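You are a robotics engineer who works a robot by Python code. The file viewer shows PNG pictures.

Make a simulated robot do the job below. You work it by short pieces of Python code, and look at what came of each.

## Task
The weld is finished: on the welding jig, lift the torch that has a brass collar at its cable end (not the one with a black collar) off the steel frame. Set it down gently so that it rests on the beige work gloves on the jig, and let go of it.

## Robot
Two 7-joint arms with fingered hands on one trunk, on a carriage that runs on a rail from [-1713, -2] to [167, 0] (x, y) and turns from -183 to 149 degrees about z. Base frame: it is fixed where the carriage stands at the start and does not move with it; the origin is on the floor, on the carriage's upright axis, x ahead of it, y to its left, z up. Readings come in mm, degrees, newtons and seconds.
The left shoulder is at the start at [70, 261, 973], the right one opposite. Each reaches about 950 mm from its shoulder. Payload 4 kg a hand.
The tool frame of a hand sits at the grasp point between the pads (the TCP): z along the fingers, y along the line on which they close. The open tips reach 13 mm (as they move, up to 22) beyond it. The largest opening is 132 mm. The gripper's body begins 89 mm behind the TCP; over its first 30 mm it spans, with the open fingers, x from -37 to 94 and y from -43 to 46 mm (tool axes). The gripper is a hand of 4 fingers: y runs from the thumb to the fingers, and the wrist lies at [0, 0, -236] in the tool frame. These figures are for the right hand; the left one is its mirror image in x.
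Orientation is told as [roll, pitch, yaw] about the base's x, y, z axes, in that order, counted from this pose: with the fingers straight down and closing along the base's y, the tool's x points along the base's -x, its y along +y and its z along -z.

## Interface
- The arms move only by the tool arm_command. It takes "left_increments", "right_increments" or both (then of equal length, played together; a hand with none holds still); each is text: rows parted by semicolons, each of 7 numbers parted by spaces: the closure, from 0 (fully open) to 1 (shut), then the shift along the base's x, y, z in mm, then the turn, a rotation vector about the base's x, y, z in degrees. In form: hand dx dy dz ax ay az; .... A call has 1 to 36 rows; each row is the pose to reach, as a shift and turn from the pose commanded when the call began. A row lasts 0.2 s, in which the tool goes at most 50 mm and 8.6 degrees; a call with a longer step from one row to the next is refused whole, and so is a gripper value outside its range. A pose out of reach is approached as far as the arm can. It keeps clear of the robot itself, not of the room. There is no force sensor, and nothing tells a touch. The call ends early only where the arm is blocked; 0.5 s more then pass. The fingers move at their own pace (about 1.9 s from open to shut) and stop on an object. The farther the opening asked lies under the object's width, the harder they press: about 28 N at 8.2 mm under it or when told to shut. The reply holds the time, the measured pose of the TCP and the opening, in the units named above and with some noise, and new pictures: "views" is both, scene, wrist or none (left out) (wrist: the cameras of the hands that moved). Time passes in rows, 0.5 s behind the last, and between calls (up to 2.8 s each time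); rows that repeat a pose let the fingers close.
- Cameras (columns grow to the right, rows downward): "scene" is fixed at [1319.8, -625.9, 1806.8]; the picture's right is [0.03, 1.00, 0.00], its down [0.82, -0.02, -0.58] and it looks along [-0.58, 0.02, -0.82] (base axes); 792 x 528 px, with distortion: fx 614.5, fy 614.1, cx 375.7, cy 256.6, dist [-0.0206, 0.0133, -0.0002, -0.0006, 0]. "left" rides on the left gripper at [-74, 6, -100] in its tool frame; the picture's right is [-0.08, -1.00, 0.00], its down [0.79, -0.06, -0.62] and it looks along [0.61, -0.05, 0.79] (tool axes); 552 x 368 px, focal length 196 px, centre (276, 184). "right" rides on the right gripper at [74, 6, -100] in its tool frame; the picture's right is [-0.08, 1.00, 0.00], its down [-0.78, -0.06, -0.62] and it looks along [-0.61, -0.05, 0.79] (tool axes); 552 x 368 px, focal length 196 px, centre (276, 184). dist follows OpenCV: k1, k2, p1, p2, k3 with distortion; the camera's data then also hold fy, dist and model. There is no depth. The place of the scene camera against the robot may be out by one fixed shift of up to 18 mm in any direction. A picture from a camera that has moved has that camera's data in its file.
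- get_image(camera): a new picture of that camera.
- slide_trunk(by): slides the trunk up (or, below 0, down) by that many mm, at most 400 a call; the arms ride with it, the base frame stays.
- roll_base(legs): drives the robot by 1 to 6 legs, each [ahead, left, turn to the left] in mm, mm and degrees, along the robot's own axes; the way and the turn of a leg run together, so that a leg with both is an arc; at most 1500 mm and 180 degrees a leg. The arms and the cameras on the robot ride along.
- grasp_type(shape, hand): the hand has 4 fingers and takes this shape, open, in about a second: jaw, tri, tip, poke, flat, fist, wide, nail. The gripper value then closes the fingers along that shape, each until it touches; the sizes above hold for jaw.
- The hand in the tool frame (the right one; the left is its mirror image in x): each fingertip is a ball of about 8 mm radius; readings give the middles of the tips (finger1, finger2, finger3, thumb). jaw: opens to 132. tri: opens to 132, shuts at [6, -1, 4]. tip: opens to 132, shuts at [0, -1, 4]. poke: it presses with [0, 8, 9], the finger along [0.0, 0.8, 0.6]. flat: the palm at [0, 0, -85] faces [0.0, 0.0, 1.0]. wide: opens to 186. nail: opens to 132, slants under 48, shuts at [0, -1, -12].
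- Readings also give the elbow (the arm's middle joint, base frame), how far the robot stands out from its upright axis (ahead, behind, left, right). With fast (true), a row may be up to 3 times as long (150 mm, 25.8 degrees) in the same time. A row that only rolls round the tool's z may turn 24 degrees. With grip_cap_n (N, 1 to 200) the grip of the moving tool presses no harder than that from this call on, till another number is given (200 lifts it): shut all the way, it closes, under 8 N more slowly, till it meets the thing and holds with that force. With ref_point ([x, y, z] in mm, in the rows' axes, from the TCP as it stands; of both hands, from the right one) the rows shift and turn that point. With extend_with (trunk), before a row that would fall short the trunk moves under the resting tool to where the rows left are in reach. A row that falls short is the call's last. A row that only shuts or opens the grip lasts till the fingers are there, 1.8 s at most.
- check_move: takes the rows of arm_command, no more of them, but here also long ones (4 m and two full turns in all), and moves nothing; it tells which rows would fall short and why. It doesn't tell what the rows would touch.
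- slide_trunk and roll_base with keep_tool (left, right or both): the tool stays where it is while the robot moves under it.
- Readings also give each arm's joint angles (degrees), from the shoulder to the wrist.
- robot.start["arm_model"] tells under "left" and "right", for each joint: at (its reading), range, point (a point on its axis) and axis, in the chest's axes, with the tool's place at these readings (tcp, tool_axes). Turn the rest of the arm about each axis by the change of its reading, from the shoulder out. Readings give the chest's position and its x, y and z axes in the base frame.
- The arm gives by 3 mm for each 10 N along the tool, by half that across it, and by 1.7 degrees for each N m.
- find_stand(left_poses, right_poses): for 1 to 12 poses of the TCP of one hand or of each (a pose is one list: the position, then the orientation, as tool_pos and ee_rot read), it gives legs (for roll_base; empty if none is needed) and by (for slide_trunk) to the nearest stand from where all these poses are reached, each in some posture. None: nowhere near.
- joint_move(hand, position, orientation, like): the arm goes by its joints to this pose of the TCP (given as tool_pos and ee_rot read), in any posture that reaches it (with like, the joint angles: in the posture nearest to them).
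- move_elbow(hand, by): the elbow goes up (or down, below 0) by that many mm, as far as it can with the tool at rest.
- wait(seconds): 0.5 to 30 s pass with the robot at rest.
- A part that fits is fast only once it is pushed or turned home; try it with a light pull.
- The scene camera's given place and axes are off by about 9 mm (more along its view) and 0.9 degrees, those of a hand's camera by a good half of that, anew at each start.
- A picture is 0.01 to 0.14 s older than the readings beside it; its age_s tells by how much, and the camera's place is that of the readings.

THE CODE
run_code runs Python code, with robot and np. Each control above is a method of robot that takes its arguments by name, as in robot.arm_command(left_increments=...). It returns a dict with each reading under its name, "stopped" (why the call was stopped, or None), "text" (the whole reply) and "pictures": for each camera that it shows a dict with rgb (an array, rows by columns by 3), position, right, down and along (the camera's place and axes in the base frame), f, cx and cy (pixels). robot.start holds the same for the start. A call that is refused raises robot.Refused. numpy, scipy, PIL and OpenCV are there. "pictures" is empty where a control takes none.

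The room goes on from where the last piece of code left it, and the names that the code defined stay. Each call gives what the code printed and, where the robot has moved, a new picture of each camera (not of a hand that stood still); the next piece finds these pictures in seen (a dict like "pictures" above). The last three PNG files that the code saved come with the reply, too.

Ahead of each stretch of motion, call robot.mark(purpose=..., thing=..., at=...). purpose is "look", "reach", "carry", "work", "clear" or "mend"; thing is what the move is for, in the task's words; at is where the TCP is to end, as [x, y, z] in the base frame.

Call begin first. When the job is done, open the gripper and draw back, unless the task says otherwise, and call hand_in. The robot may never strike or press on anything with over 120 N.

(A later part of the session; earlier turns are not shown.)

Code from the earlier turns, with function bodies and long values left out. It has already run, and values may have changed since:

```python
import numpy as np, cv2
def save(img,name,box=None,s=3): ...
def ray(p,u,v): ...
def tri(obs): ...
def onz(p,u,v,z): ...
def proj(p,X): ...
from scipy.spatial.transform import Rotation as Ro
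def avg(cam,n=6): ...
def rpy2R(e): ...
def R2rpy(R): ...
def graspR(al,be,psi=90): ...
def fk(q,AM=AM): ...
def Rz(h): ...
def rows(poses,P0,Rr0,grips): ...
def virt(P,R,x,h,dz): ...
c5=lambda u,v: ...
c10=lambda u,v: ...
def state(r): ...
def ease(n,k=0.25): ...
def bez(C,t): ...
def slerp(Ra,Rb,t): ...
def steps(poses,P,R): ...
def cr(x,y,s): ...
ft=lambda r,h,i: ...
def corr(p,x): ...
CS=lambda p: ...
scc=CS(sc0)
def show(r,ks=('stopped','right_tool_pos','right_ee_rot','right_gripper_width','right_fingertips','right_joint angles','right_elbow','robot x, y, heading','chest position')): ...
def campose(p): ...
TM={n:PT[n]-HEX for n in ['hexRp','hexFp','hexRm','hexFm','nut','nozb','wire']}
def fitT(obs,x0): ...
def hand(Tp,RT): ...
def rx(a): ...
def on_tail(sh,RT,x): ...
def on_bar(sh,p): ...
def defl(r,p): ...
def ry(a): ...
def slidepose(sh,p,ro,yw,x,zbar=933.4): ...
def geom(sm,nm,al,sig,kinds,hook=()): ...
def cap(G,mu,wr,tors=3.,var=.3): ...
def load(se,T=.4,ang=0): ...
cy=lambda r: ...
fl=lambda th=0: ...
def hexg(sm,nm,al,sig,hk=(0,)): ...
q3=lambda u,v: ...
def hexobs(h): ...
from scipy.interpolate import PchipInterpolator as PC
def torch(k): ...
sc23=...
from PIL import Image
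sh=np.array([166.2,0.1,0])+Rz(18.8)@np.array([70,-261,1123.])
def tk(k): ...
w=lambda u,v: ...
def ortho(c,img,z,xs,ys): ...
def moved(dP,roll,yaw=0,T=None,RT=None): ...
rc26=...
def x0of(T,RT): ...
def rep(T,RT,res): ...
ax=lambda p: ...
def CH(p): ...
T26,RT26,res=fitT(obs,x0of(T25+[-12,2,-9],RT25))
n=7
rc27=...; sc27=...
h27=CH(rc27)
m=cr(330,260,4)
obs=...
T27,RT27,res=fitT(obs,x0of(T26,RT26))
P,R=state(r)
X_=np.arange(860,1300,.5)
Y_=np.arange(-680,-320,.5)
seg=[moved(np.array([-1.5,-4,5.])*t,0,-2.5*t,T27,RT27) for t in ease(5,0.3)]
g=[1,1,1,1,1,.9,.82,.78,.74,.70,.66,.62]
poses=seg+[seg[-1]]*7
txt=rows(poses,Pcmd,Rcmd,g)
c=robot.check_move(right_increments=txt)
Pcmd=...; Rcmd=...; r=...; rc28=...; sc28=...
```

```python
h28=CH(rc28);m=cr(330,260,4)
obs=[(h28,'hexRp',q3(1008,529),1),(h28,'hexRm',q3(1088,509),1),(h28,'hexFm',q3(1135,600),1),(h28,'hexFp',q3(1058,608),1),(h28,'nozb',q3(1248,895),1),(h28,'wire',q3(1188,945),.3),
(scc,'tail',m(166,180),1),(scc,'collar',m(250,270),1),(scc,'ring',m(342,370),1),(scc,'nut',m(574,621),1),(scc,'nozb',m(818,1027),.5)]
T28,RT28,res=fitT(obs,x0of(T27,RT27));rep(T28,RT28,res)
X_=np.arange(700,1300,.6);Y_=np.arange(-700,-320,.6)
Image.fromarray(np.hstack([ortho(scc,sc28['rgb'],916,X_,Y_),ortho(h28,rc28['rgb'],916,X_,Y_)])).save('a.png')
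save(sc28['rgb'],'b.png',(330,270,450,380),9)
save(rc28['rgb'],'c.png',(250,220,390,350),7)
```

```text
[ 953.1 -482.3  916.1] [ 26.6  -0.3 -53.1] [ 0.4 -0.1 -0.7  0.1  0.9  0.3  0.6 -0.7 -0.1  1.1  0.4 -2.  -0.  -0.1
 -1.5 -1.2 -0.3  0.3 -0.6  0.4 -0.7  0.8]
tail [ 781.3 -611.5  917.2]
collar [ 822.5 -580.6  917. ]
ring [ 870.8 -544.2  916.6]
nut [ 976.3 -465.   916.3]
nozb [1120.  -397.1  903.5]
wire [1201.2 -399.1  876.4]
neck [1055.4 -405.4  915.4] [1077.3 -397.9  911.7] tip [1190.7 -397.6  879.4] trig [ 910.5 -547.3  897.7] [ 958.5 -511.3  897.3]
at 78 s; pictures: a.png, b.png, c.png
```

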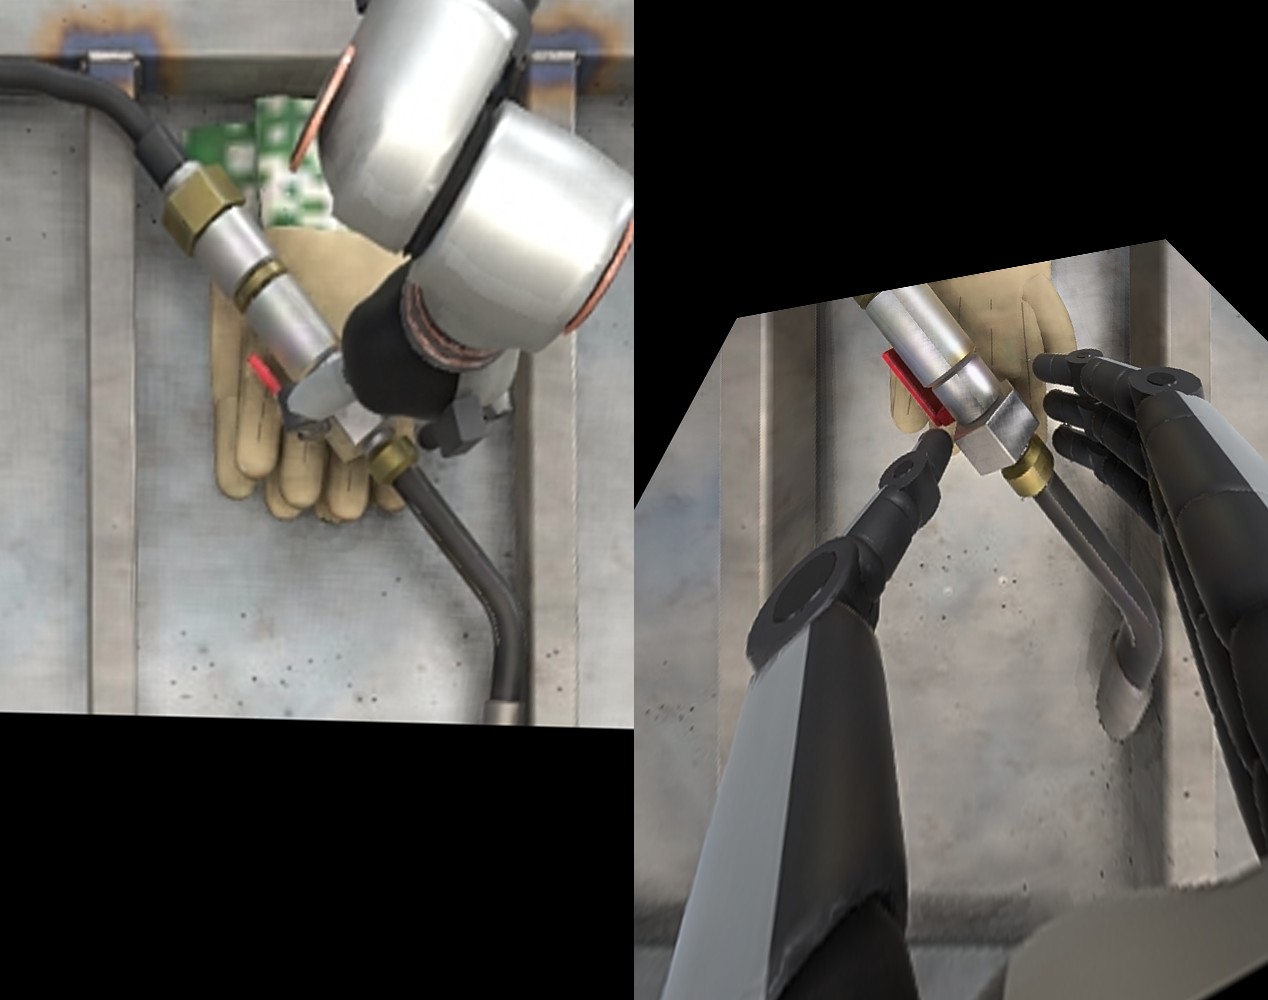

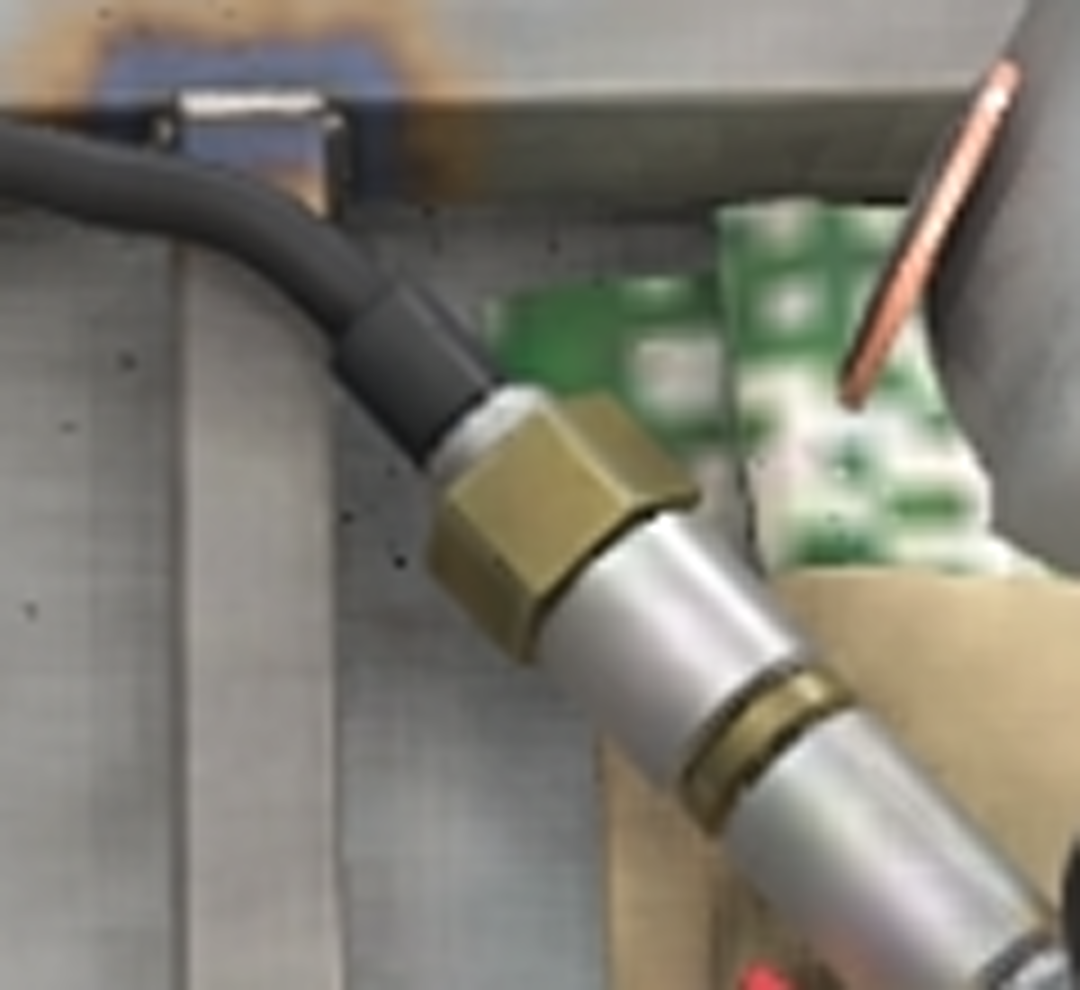

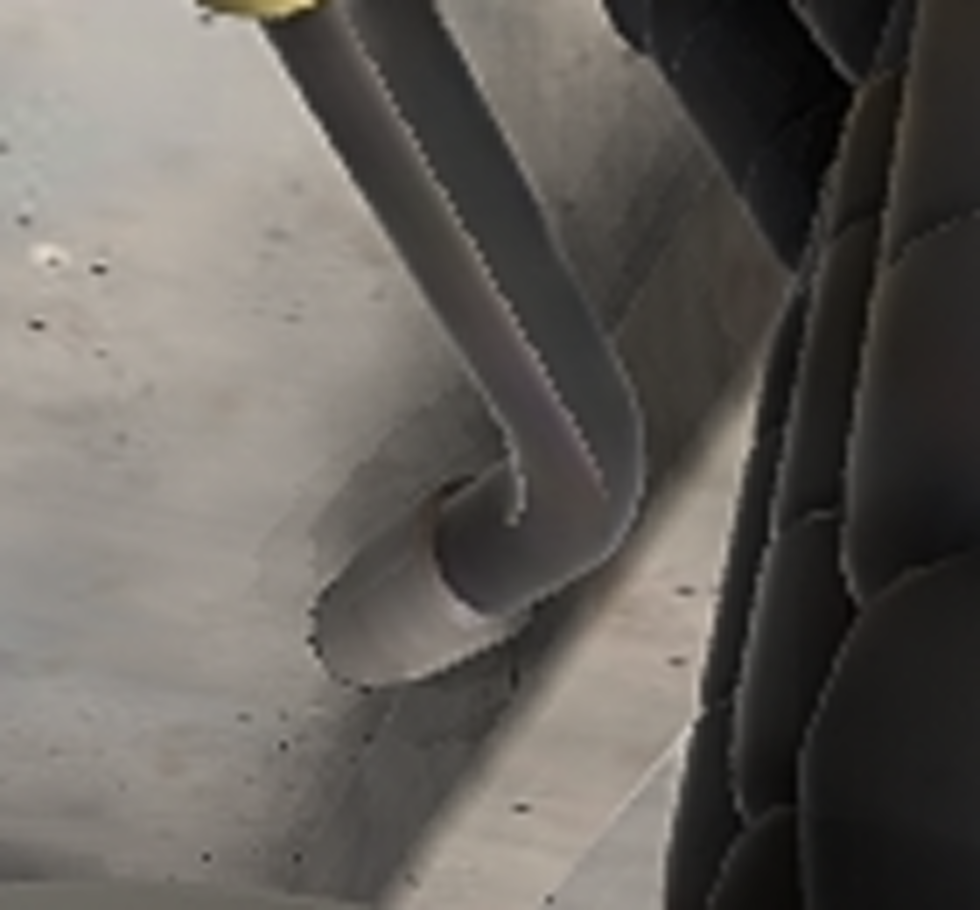

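```python
P,R=state(r)
for t_ in r['right_fingertips']:print((RT28.T@(P+R@np.array(t_)-T28)).round(1))
psi=Ro.from_matrix(RT28).as_euler('yxz',degrees=True)[2]+90
Rdown=np.array([[-1,0,0],[0,1,0],[0,0,-1.]])
Rt=Rz(psi)@Rdown;print(R2rpy(Rt))
G=T28+RT28@[0,-125,0];Pt=G+Rt@[0,1,-3.]
print(G,Pt)
n=11;ts=ease(n,0.35)
ctrl=[Pcmd,Pcmd+[-8,-5,42],Pt+[10,8,55],Pt]
bz=lambda t:(1-t)**3*ctrl[0]+3*(1-t)**2*t*ctrl[1]+3*(1-t)*t*t*ctrl[2]+t**3*ctrl[3]
dR=Ro.from_matrix(Rt@Rcmd.T).as_rotvec()
poses=[]
for t in ts:
    a=np.clip((t-.1)/.7,0,1);a=a*a*(3-2*a)
    poses.append((bz(t),Ro.from_rotvec(dR*a).as_matrix()@Rcmd))
g=[.56,.5]+[.5]*(n-2)
for (p_,R_),g_ in zip(poses,g):
    o=66*(1-g_)
    print(p_.round(0),[(Rz(psi-90).T@(p_+R_@np.array(q)-T28)).round(0).tolist() for q in ([23,8+o,5],[-23,8+o,5],[0,-10-o,4])],np.linalg.norm(p_-236*R_[:,2]-sh).round())
print(steps(poses,Pcmd,Rcmd))
txt=rows(poses,Pcmd,Rcmd,g)
c=robot.check_move(right_increments=txt);print(c['text'])
```

```text
[-42.1 -13.3 -12.9]
[-33.5   7.8 -12. ]
[-24.3  29.2 -10.5]
[ 20.9 -16.3  24.9]
[ 0.   0.  36.9]
[ 853.2 -557.5  916.8] [ 852.6 -556.7  919.8]
[ 953. -482.  930.] [[-43.0, -11.0, 11.0], [-28.0, 32.0, 4.0], [37.0, -14.0, 12.0]] 706.0
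[ 950. -484.  937.] [[-47.0, -13.0, 17.0], [-32.0, 30.0, 10.0], [40.0, -18.0, 19.0]] 704.0
[ 943. -489.  946.] [[-47.0, -21.0, 26.0], [-32.0, 22.0, 19.0], [40.0, -26.0, 28.0]] 700.0
[ 930. -498.  954.] [[-46.0, -40.0, 34.0], [-34.0, 4.0, 29.0], [41.0, -40.0, 36.0]] 688.0
[ 913. -511.  959.] [[-45.0, -65.0, 39.0], [-37.0, -20.0, 36.0], [41.0, -57.0, 40.0]] 673.0
[ 894. -525.  959.] [[-44.0, -92.0, 39.0], [-40.0, -47.0, 37.0], [42.0, -77.0, 39.0]] 658.0
[ 877. -538.  953.] [[-43.0, -117.0, 32.0], [-42.0, -71.0, 32.0], [42.0, -96.0, 33.0]] 646.0
[ 863. -548.  943.] [[-42.0, -134.0, 22.0], [-42.0, -88.0, 22.0], [42.0, -111.0, 23.0]] 638.0
[ 856. -554.  932.] [[-42.0, -143.0, 11.0], [-42.0, -97.0, 11.0], [42.0, -120.0, 12.0]] 634.0
[ 853. -556.  923.] [[-42.0, -147.0, 2.0], [-42.0, -101.0, 2.0], [42.0, -124.0, 3.0]] 632.0
[ 853. -557.  920.] [[-42.0, -148.0, -1.0], [-42.0, -102.0, -1.0], [42.0, -125.0, -0.0]] 632.0
[23.3  6. ]
every row is in reach
right fingertips at the last pose, as now bent (base frame): [[811.0, -541.0, 916.0], [830.0, -528.0, 915.0], [849.0, -515.0, 915.0], [869.0, -584.0, 919.0]]
at 78 s; pictures: scene
```

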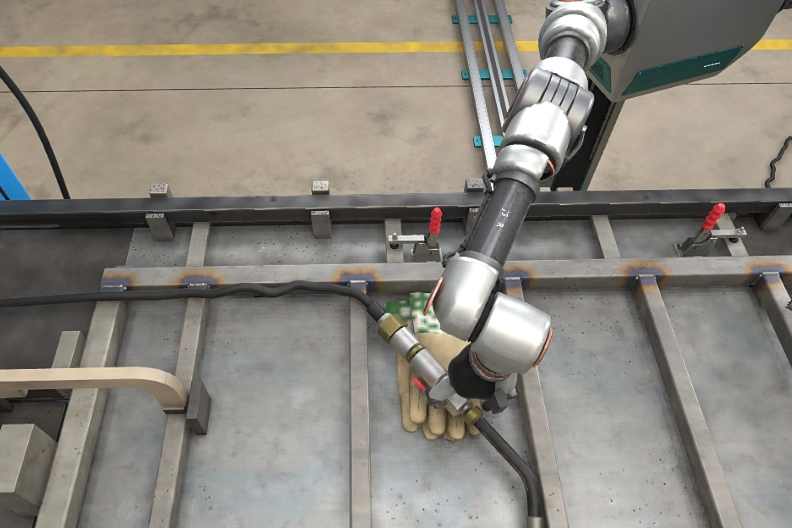

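```python
robot.mark(purpose="mend",thing="torch with the brass collar",at=Pt.round().tolist())
r=robot.arm_command(right_increments=txt)
Pcmd,Rcmd=poses[-1]
show(r)
rc29=avg('right');sc29=avg('scene')
defl(r,rc29)
save(sc29['rgb'],'a.png',(330,260,570,528),4)
save(rc29['rgb'],'b.png',None,2.5)
```

```text
stopped None
right_tool_pos [848.0, -555.2, 922.1]
right_ee_rot [-0.9, -0.9, 35.0]
right_gripper_width 65.3
right_fingertips [[23.2, 41.5, 5.0], [0.6, 40.4, 5.7], [-23.2, 40.4, 4.2], [-0.4, -41.9, 4.4]]
right_joint angles [-32.5, 127.0, -27.5, 62.2, -23.0, 61.5, 29.7]
right_elbow [542.7, -467.4, 1286.5]
robot x, y, heading [166.2, 0.1, 18.8]
chest position [165.2, -0.2, 1119.7]
tcp dev [-4.6  1.5  2.3] by cam [-3.9  1.2  4.8] rot [-0.2, -1.26, -1.95] [-0.16, -1.13, -2.12]
at 80 s; pictures: scene, right, a.png, b.png
```

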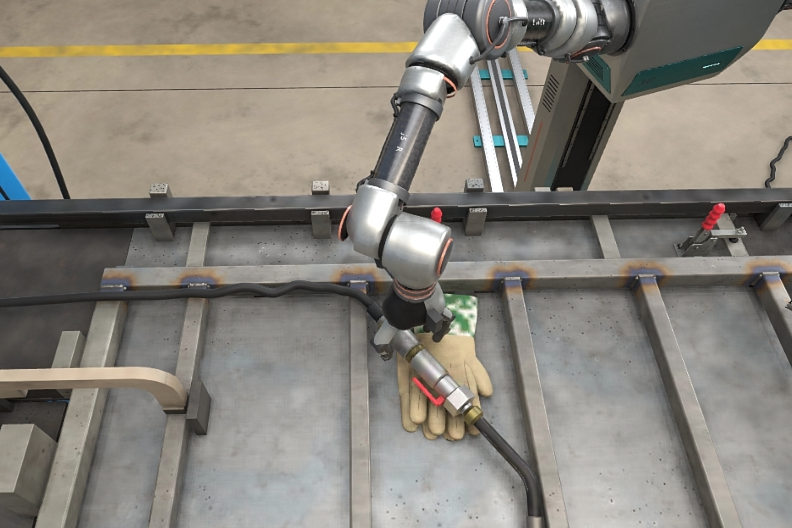

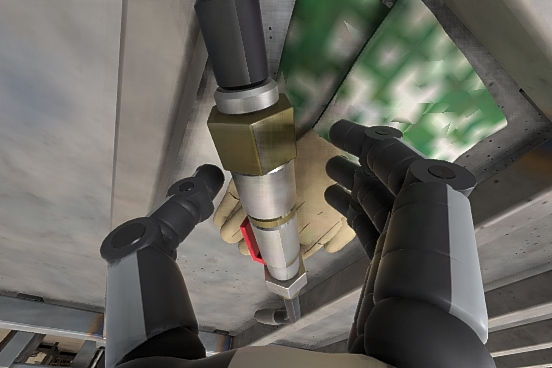

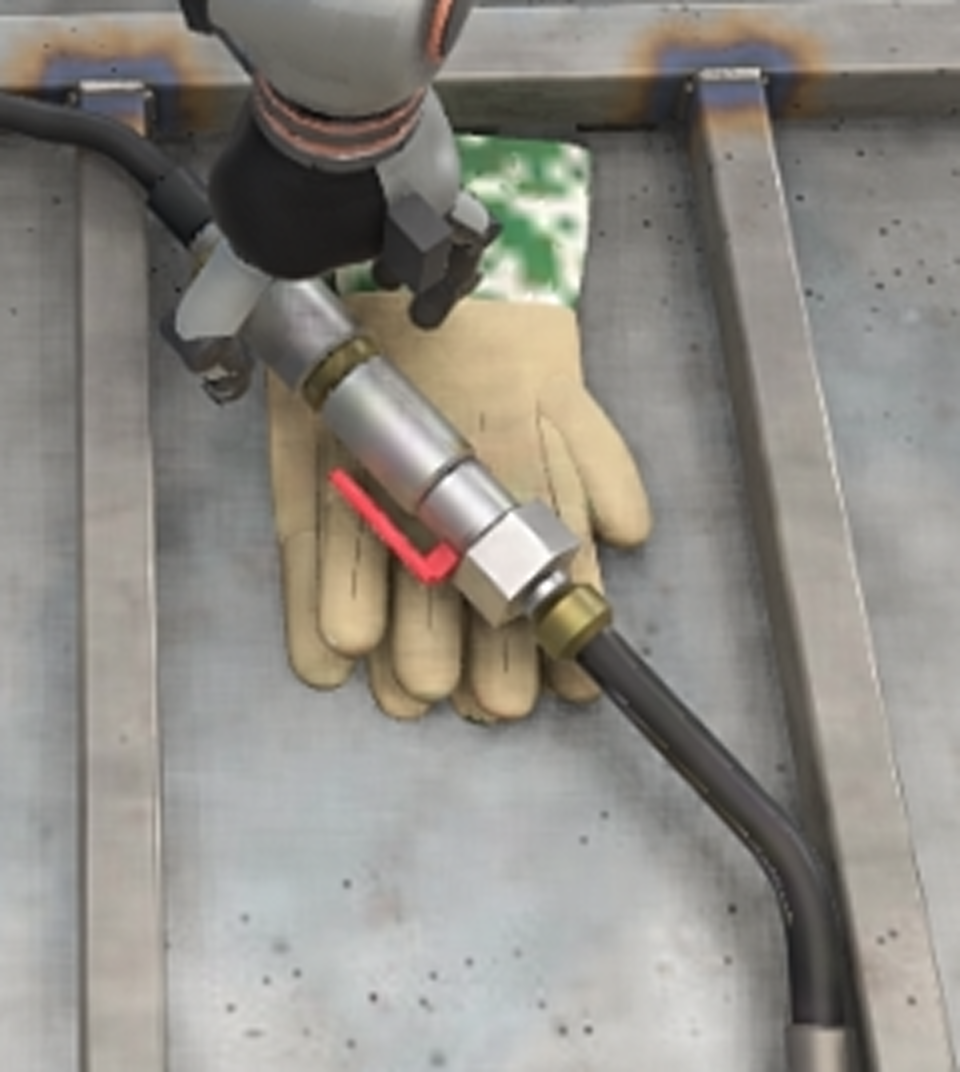

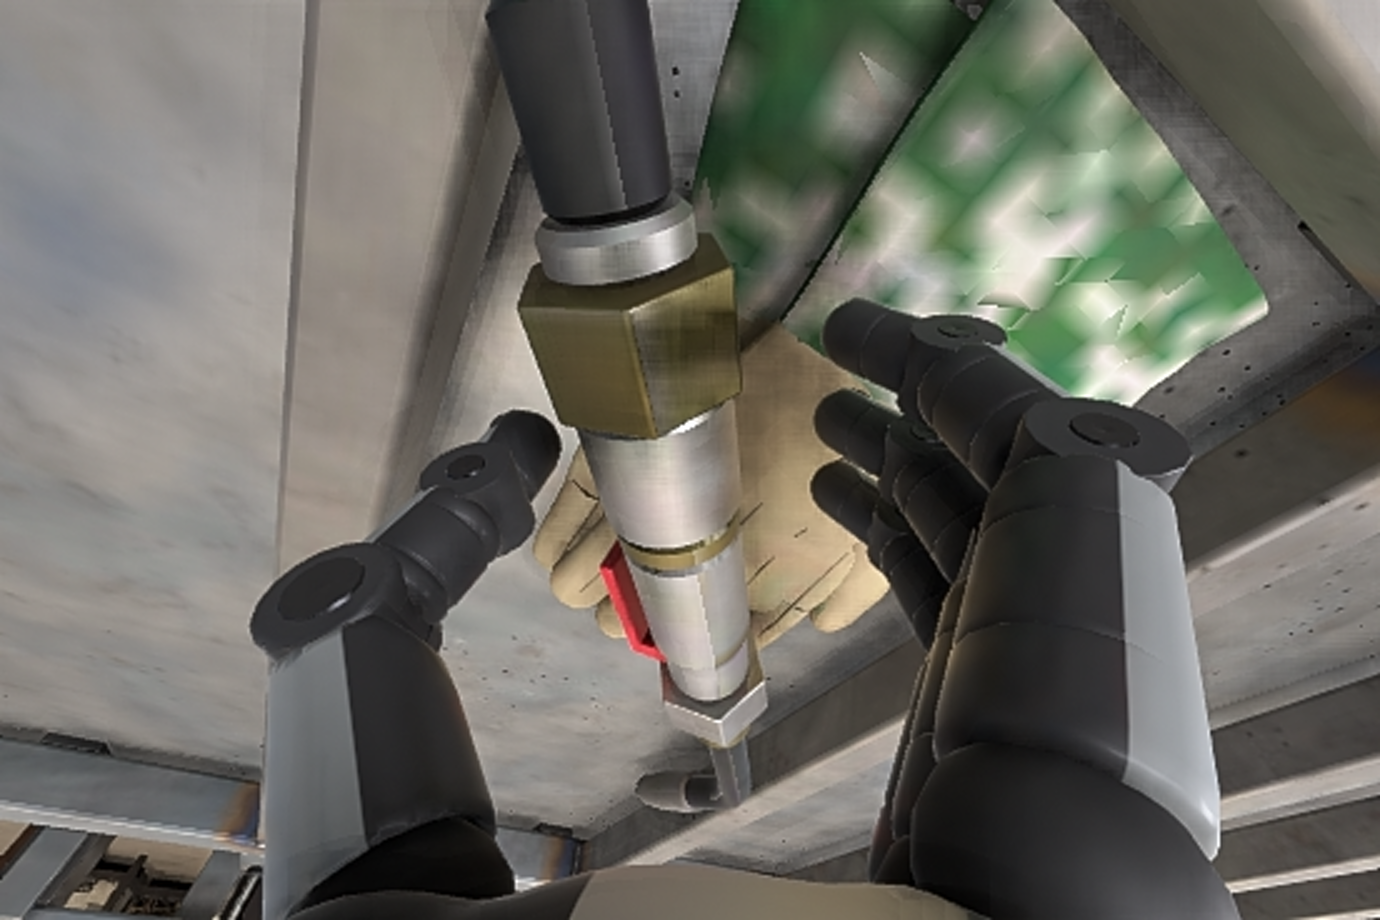

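```python
Ps=[];Rs=[]
for i in range(8):
    q=robot.get_image(camera='right');P,R=state(q) if 'right_tool_pos' in q else state(r);Ps.append(P);Rs.append(R)
Pcmd=np.mean(Ps,0);Rcmd=Ro.from_matrix(np.array(Rs)).mean().as_matrix();print(Pcmd,R2rpy(Rcmd))
e=Ro.from_matrix(RT28).as_euler('yxz',degrees=True)
bdir=lambda p_:np.array([np.sin(np.radians(p_)),-np.cos(np.radians(p_)),0])
Pg_=T28+RT28@[0,-126,0]+Rt@[0,1.5,-2.5];Rg_=Rt
pin=RT28.T@(Pg_-T28);Rin=RT28.T@Rg_
k0=np.array([*T28,e[2]+90,e[1],e[0]])
k1=np.array([*(T28-6*bdir(36)+[1,1,-1.5]),36,-3.6,11]);k2=np.array([*(np.array([971,-475,914.6])-6*bdir(20)),19.5,-3.6,11])
f=PC([0,.28,1],np.array([k0,k1,k2]))
poses=[((Pcmd+Pg_)/2,Ro.from_matrix(np.array([Rcmd,Rg_])).mean().as_matrix())]+[(Pg_,Rg_)]*5
g=[.54,.62,.72,.85,1,1]
for t in ease(15,0.25):
    Tp,RT=tk(f(t));poses.append(hand(Tp,RT));g.append(1)
    print(poses[-1][0].round(0),'collar',(Tp+RT@TM['collar']).round(0),'tail',(Tp+RT@TM['tail']).round(0),'bend',(Tp+RT@[8,150,0]).round(0),'tip',(Tp+RT@[83,241,2]).round(0))
print(steps(poses,Pcmd,Rcmd))
txt=rows(poses,Pcmd,Rcmd,g)
c=robot.check_move(right_increments=txt);print(c['text'])
```

```text
[ 848.  -555.2  922.1] [-0.9 -0.9 35. ]
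[ 851. -556.  920.] collar [ 822. -580.  918.] tail [ 781. -611.  918.] bend [1077. -398.  911.] tip [1191. -398.  880.]
[ 851. -555.  921.] collar [ 822. -579.  919.] tail [ 780. -610.  920.] bend [1077. -397.  910.] tip [1191. -399.  881.]
[ 850. -553.  922.] collar [ 821. -577.  921.] tail [ 779. -608.  923.] bend [1076. -396.  907.] tip [1191. -400.  883.]
[ 848. -551.  924.] collar [ 819. -575.  924.] tail [ 778. -605.  927.] bend [1076. -395.  905.] tip [1192. -401.  885.]
[ 848. -549.  925.] collar [ 819. -572.  925.] tail [ 777. -603.  928.] bend [1076. -395.  904.] tip [1193. -402.  886.]
[ 847. -546.  925.] collar [ 818. -570.  925.] tail [ 776. -599.  928.] bend [1078. -395.  904.] tip [1194. -404.  886.]
[ 847. -543.  925.] collar [ 817. -566.  925.] tail [ 774. -595.  928.] bend [1080. -396.  904.] tip [1196. -407.  886.]
[ 846. -539.  925.] collar [ 816. -561.  925.] tail [ 772. -589.  928.] bend [1083. -399.  904.] tip [1199. -412.  886.]
[ 846. -534.  925.] collar [ 815. -555.  925.] tail [ 771. -582.  928.] bend [1088. -402.  904.] tip [1203. -419.  886.]
[ 846. -529.  925.] collar [ 814. -549.  925.] tail [ 769. -574.  928.] bend [1093. -406.  904.] tip [1207. -428.  886.]
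[ 847. -524.  925.] collar [ 814. -542.  925.] tail [ 768. -565.  928.] bend [1098. -412.  904.] tip [1212. -439.  886.]
[ 848. -518.  925.] collar [ 814. -535.  925.] tail [ 767. -555.  928.] bend [1104. -417.  904.] tip [1216. -449.  886.]
[ 849. -513.  925.] collar [ 814. -529.  925.] tail [ 767. -548.  928.] bend [1109. -422.  904.] tip [1219. -458.  886.]
[ 849. -510.  925.] collar [ 815. -525.  925.] tail [ 767. -543.  928.] bend [1111. -425.  904.] tip [1221. -464.  886.]
[ 850. -509.  925.] collar [ 815. -524.  925.] tail [ 767. -541.  928.] bend [1113. -427.  904.] tip [1222. -467.  886.]
[5.8 5.1]
every row is in reach
right fingertips at the last pose, as now bent (base frame): [[815.0, -481.0, 910.0], [837.0, -475.0, 908.0], [858.0, -466.0, 907.0], [865.0, -548.0, 932.0]]
at 80 s; pictures: scene
```

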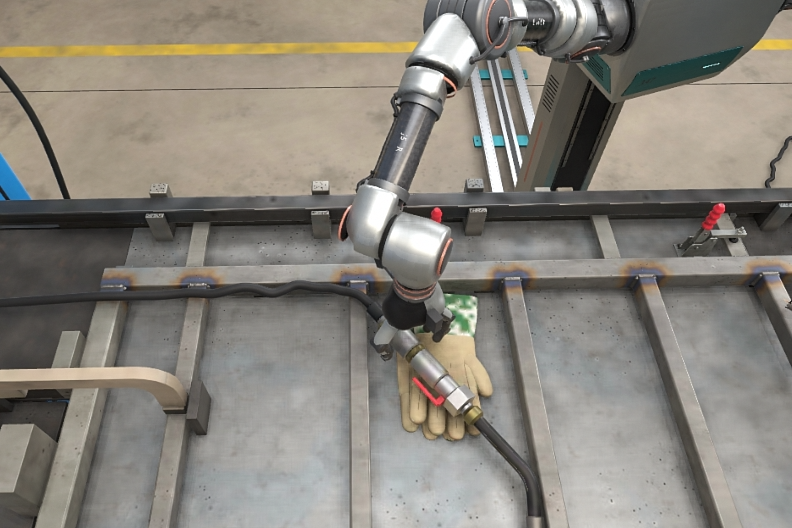

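```python
k1=np.array([*(T28-6*bdir(36)+[1.5,0,-1.5]),33,-3.4,12])
f=PC([0,.36,1],np.array([k0,k1,k2]))
poses=poses[:6];g=g[:6]
for t in ease(15,0.25):
    Tp,RT=tk(f(t));poses.append(hand(Tp,RT));g.append(1)
    print('collar',(Tp+RT@TM['collar']).round(0),'bend',(Tp+RT@[8,150,0]).round(0))
txt=rows(poses,Pcmd,Rcmd,g)
c=robot.check_move(right_increments=txt);print(c['text'][:100])
if c['text'].startswith('every row'):
    robot.mark(purpose="mend",thing="torch with the brass collar",at=poses[-1][0].round().tolist())
    r=robot.arm_command(right_increments=txt)
    Pcmd,Rcmd=poses[-1]
    show(r)
    rc30=avg('right');sc30=avg('scene')
    defl(r,rc30)
    save(sc30['rgb'],'a.png',(330,260,570,528),4)
    save(rc30['rgb'],'b.png',None,2.5)
```

```text
collar [ 822. -580.  917.] bend [1077. -398.  911.]
collar [ 821. -579.  918.] bend [1077. -398.  910.]
collar [ 819. -577.  920.] bend [1077. -399.  908.]
collar [ 818. -574.  922.] bend [1078. -400.  906.]
collar [ 816. -570.  924.] bend [1079. -401.  905.]
collar [ 814. -566.  924.] bend [1081. -403.  904.]
collar [ 812. -562.  924.] bend [1083. -405.  904.]
collar [ 812. -557.  925.] bend [1086. -407.  904.]
collar [ 811. -551.  925.] bend [1090. -410.  904.]
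collar [ 811. -546.  925.] bend [1095. -413.  904.]
collar [ 812. -539.  925.] bend [1100. -417.  904.]
collar [ 813. -533.  925.] bend [1105. -421.  904.]
collar [ 814. -528.  925.] bend [1109. -424.  904.]
collar [ 815. -525.  925.] bend [1112. -426.  904.]
collar [ 815. -524.  925.] bend [1113. -427.  904.]
every row is in reach
right fingertips at the last pose, as now bent (base frame): [[815.0, -481.0, 
stopped None
right_tool_pos [848.4, -513.1, 922.0]
right_ee_rot [-16.0, 3.9, 20.4]
right_gripper_width 35.5
right_fingertips [[23.3, 21.3, 3.3], [0.1, 22.4, 4.2], [-23.4, 23.4, 4.9], [0.1, -27.1, 2.4]]
right_joint angles [-32.6, 136.0, -23.5, 75.0, -41.9, 52.5, 66.1]
right_elbow [553.7, -424.6, 1325.5]
robot x, y, heading [166.2, 0.1, 18.8]
chest position [164.4, -1.2, 1120.4]
tcp dev [-1.4 -3.8 -2.5] by cam [-1.9 -4.  -1.8] rot [-0.56, 0.43, 0.84] [-0.18, 0.39, 0.67]
at 86 s; pictures: scene, right, a.png, b.png
```

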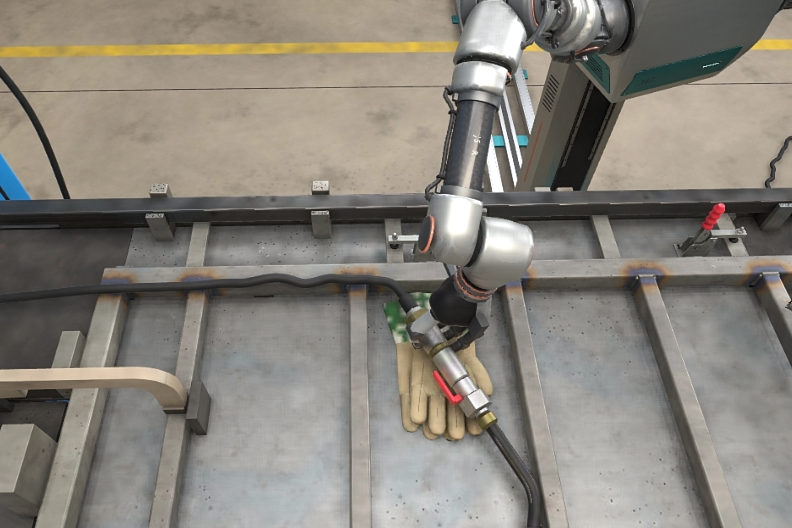

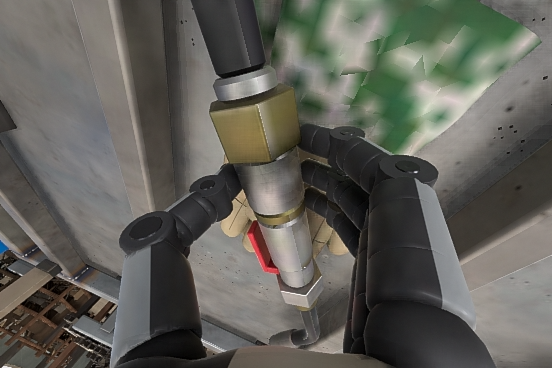

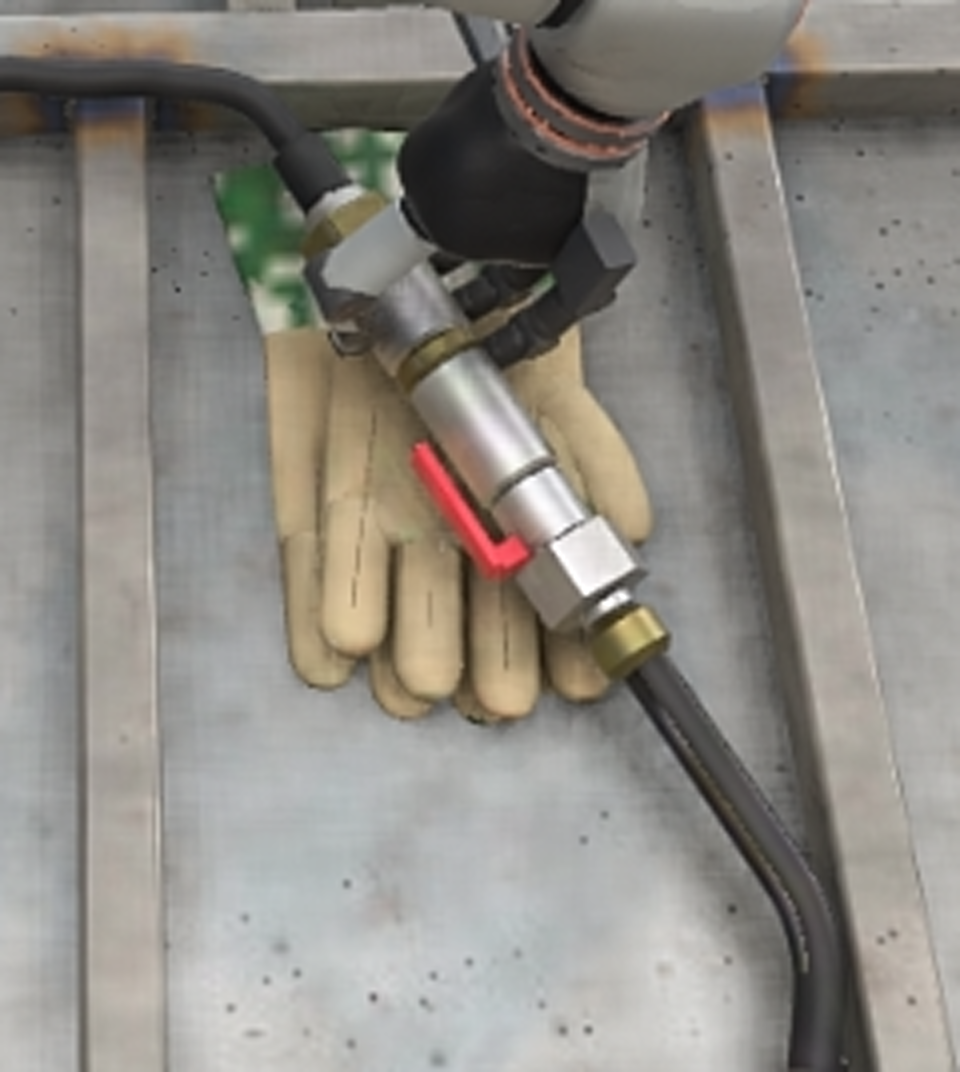

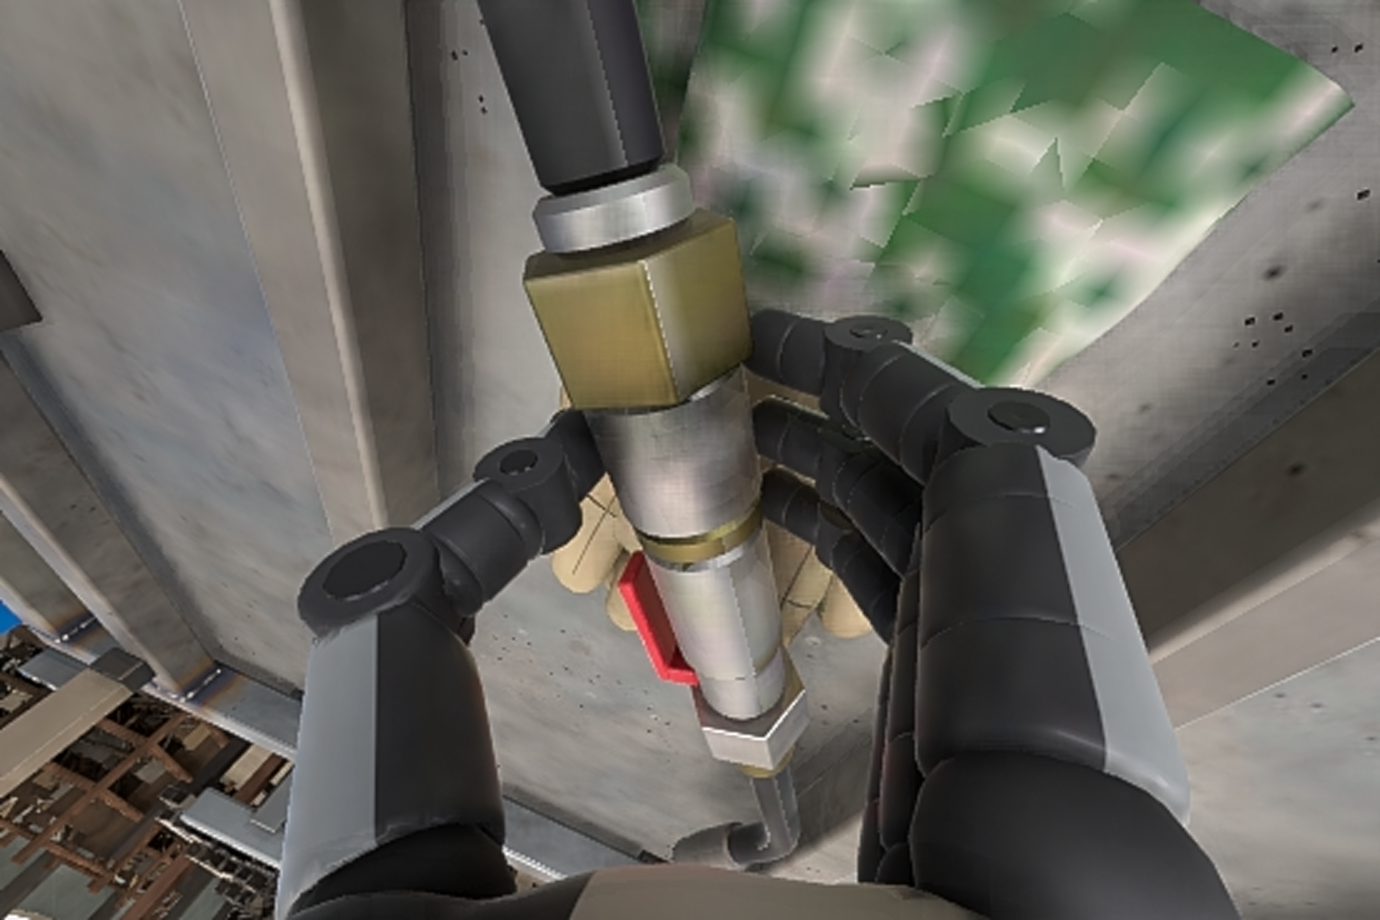

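```python
h30=CH(rc30);m=cr(330,260,4);w25=lambda u,v:(u/2.5-.5,v/2.5-.5)
obs=[(h30,'hexRp',w25(702,727),1),(h30,'hexRm',w25(770,738),1),(h30,'hexFm',w25(772,767),1),(h30,'hexFp',w25(712,757),1),(h30,'nozb',w25(745,843),1),
(scc,'tail',m(297,152),1),(scc,'ring',m(438,365),1),(scc,'nut',m(628,642),1),(scc,'hexRp',m(551,541),1),(scc,'hexRm',m(601,513),1),(scc,'hexFm',m(640,565),1),(scc,'hexFp',m(586,598),1)]
TM['sr']=np.array([0,-188.,0])
T30,RT30,res=fitT(obs,x0of(*tk(k2)));rep(T30,RT30,res)
P,R=state(r)
for t_ in r['right_fingertips']:print((RT30.T@(P+R@np.array(t_)-T30)).round(1),(P+R@np.array(t_)).round(0))
X_=np.arange(700,1300,.6);Y_=np.arange(-700,-320,.6)
Image.fromarray(np.hstack([ortho(scc,sc30['rgb'],916,X_,Y_),ortho(h30,rc30['rgb'],894,X_,Y_)])).save('a.png')
ims=[s_['rgb'][260:335,0:440] for s_ in (sc23,sc28,sc30)]
save(np.vstack(ims),'b.png',None,3.3)
```

```text
[ 957.3 -456.1  916. ] [  4.7  -3.1 -61.1] [ 0.3  0.1 -2.2 -0.2  0.3  0.1  1.  -0.9 -1.   0.8 -1.9 -3.1  0.  -2.5
  1.6 -0.8  0.4  1.3 -0.   0.4 -0.5  1.   0.4  0.3]
tail [ 769.3 -559.9  927.5]
collar [ 814.4 -535.   924.8]
ring [ 867.2 -505.8  921.5]
nut [ 982.6 -442.   914.8]
nozb [1135.3 -396.8  907.4]
wire [1218.3 -415.9  898. ]
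neck [1069.2 -394.3  909.2] [1092.2 -390.7  907.3] tip [1207.8 -412.4  898.4] trig [ 908.3 -519.1  912.3] [ 960.8 -490.1  909.1]
[ -24.8 -143.3  -11.2] [ 819. -503.  915.]
[ -22.1 -120.2  -12.5] [ 841. -494.  912.]
[-19.3 -96.9 -13.5] [ 862. -485.  909.]
[  23.3 -127.     6.3] [ 858. -538.  927.]
at 86 s; pictures: a.png, b.png
```

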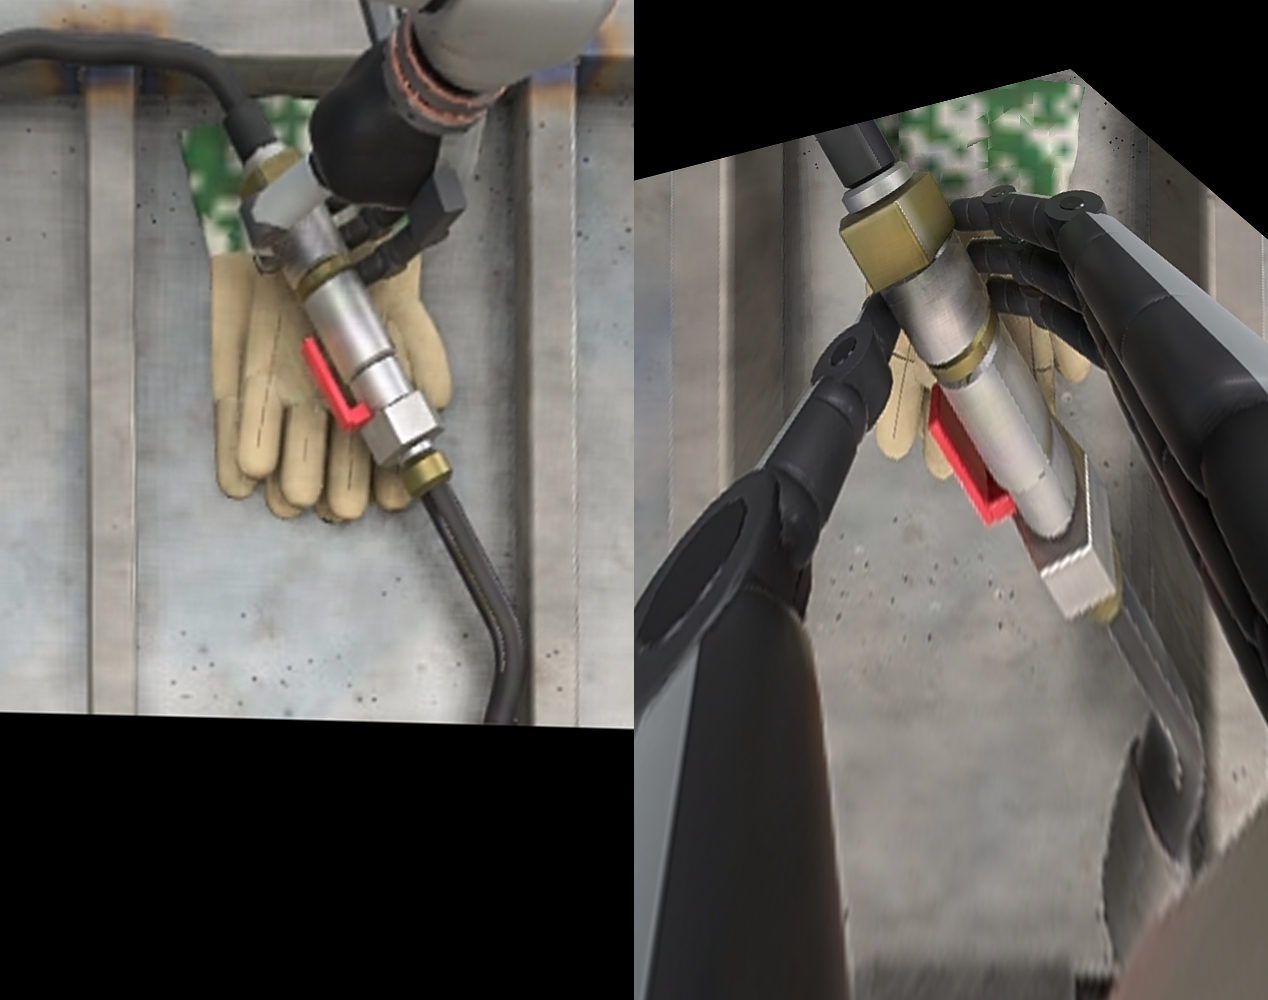

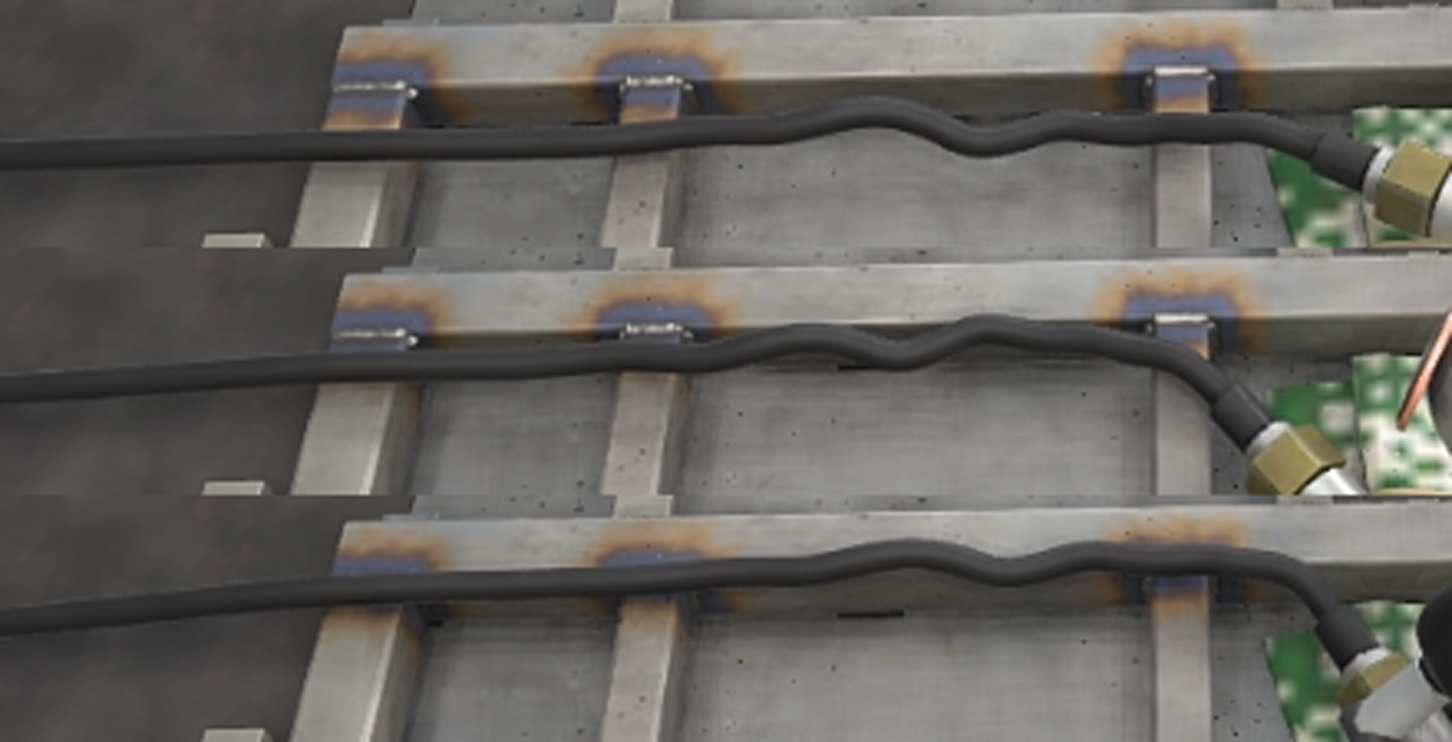

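```python
G30=T30+RT30@[0,-126,0];print(G30)
def mv(C,RT,dP,yaw=0,pitch=0,roll=0):
    Rr=Rz(yaw)@Ro.from_rotvec(RT[:,0]*pitch+RT[:,1]*roll,degrees=True).as_matrix()
    return C+dP+Rr@(Pcmd-C),Rr@Rcmd
n=11;poses=[]
for t in ease(n,0.3):
    a=1-(1-t)**1.5
    poses.append(mv(G30,RT30,np.array([6*t,-21*a,0]),-13*t,2*t,8*t))
print(steps(poses,Pcmd,Rcmd))
txt=rows(poses,Pcmd,Rcmd,[1]*n)
c=robot.check_move(right_increments=txt);print(c['text'][:100])
if c['text'].startswith('every row'):
    robot.mark(purpose="mend",thing="torch with the brass collar",at=poses[-1][0].round().tolist())
    r=robot.arm_command(right_increments=txt)
    Pcmd,Rcmd=poses[-1]
    show(r)
    rc31=avg('right');sc31=avg('scene')
    defl(r,rc31)
    save(sc31['rgb'],'a.png',(330,260,570,528),4)
    save(rc31['rgb'],'b.png',None,2.5)
```

```text
[ 847.1 -516.9  922.8]
[3.7 2. ]
every row is in reach
right fingertips at the last pose, as now bent (base frame): [[833.0, -514.0, 
stopped None
right_tool_pos [857.6, -532.0, 922.0]
right_ee_rot [-7.0, 3.0, 8.1]
right_gripper_width 34.8
right_fingertips [[22.1, 20.3, 4.0], [0.2, 25.2, 4.6], [-23.1, 29.1, 5.9], [0.1, -25.0, 2.3]]
right_joint angles [-36.6, 130.6, -21.2, 62.8, -32.1, 62.6, 66.0]
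right_elbow [559.2, -446.6, 1290.1]
robot x, y, heading [166.2, 0.1, 18.8]
chest position [164.6, -0.7, 1120.4]
tcp dev [ 0.1 -0.5 -3.4] by cam [-0.4 -0.6 -0.9] rot [0.36, 0.4, 1.66] [0.4, 0.25, 1.44]
at 88 s; pictures: scene, right, a.png, b.png
```

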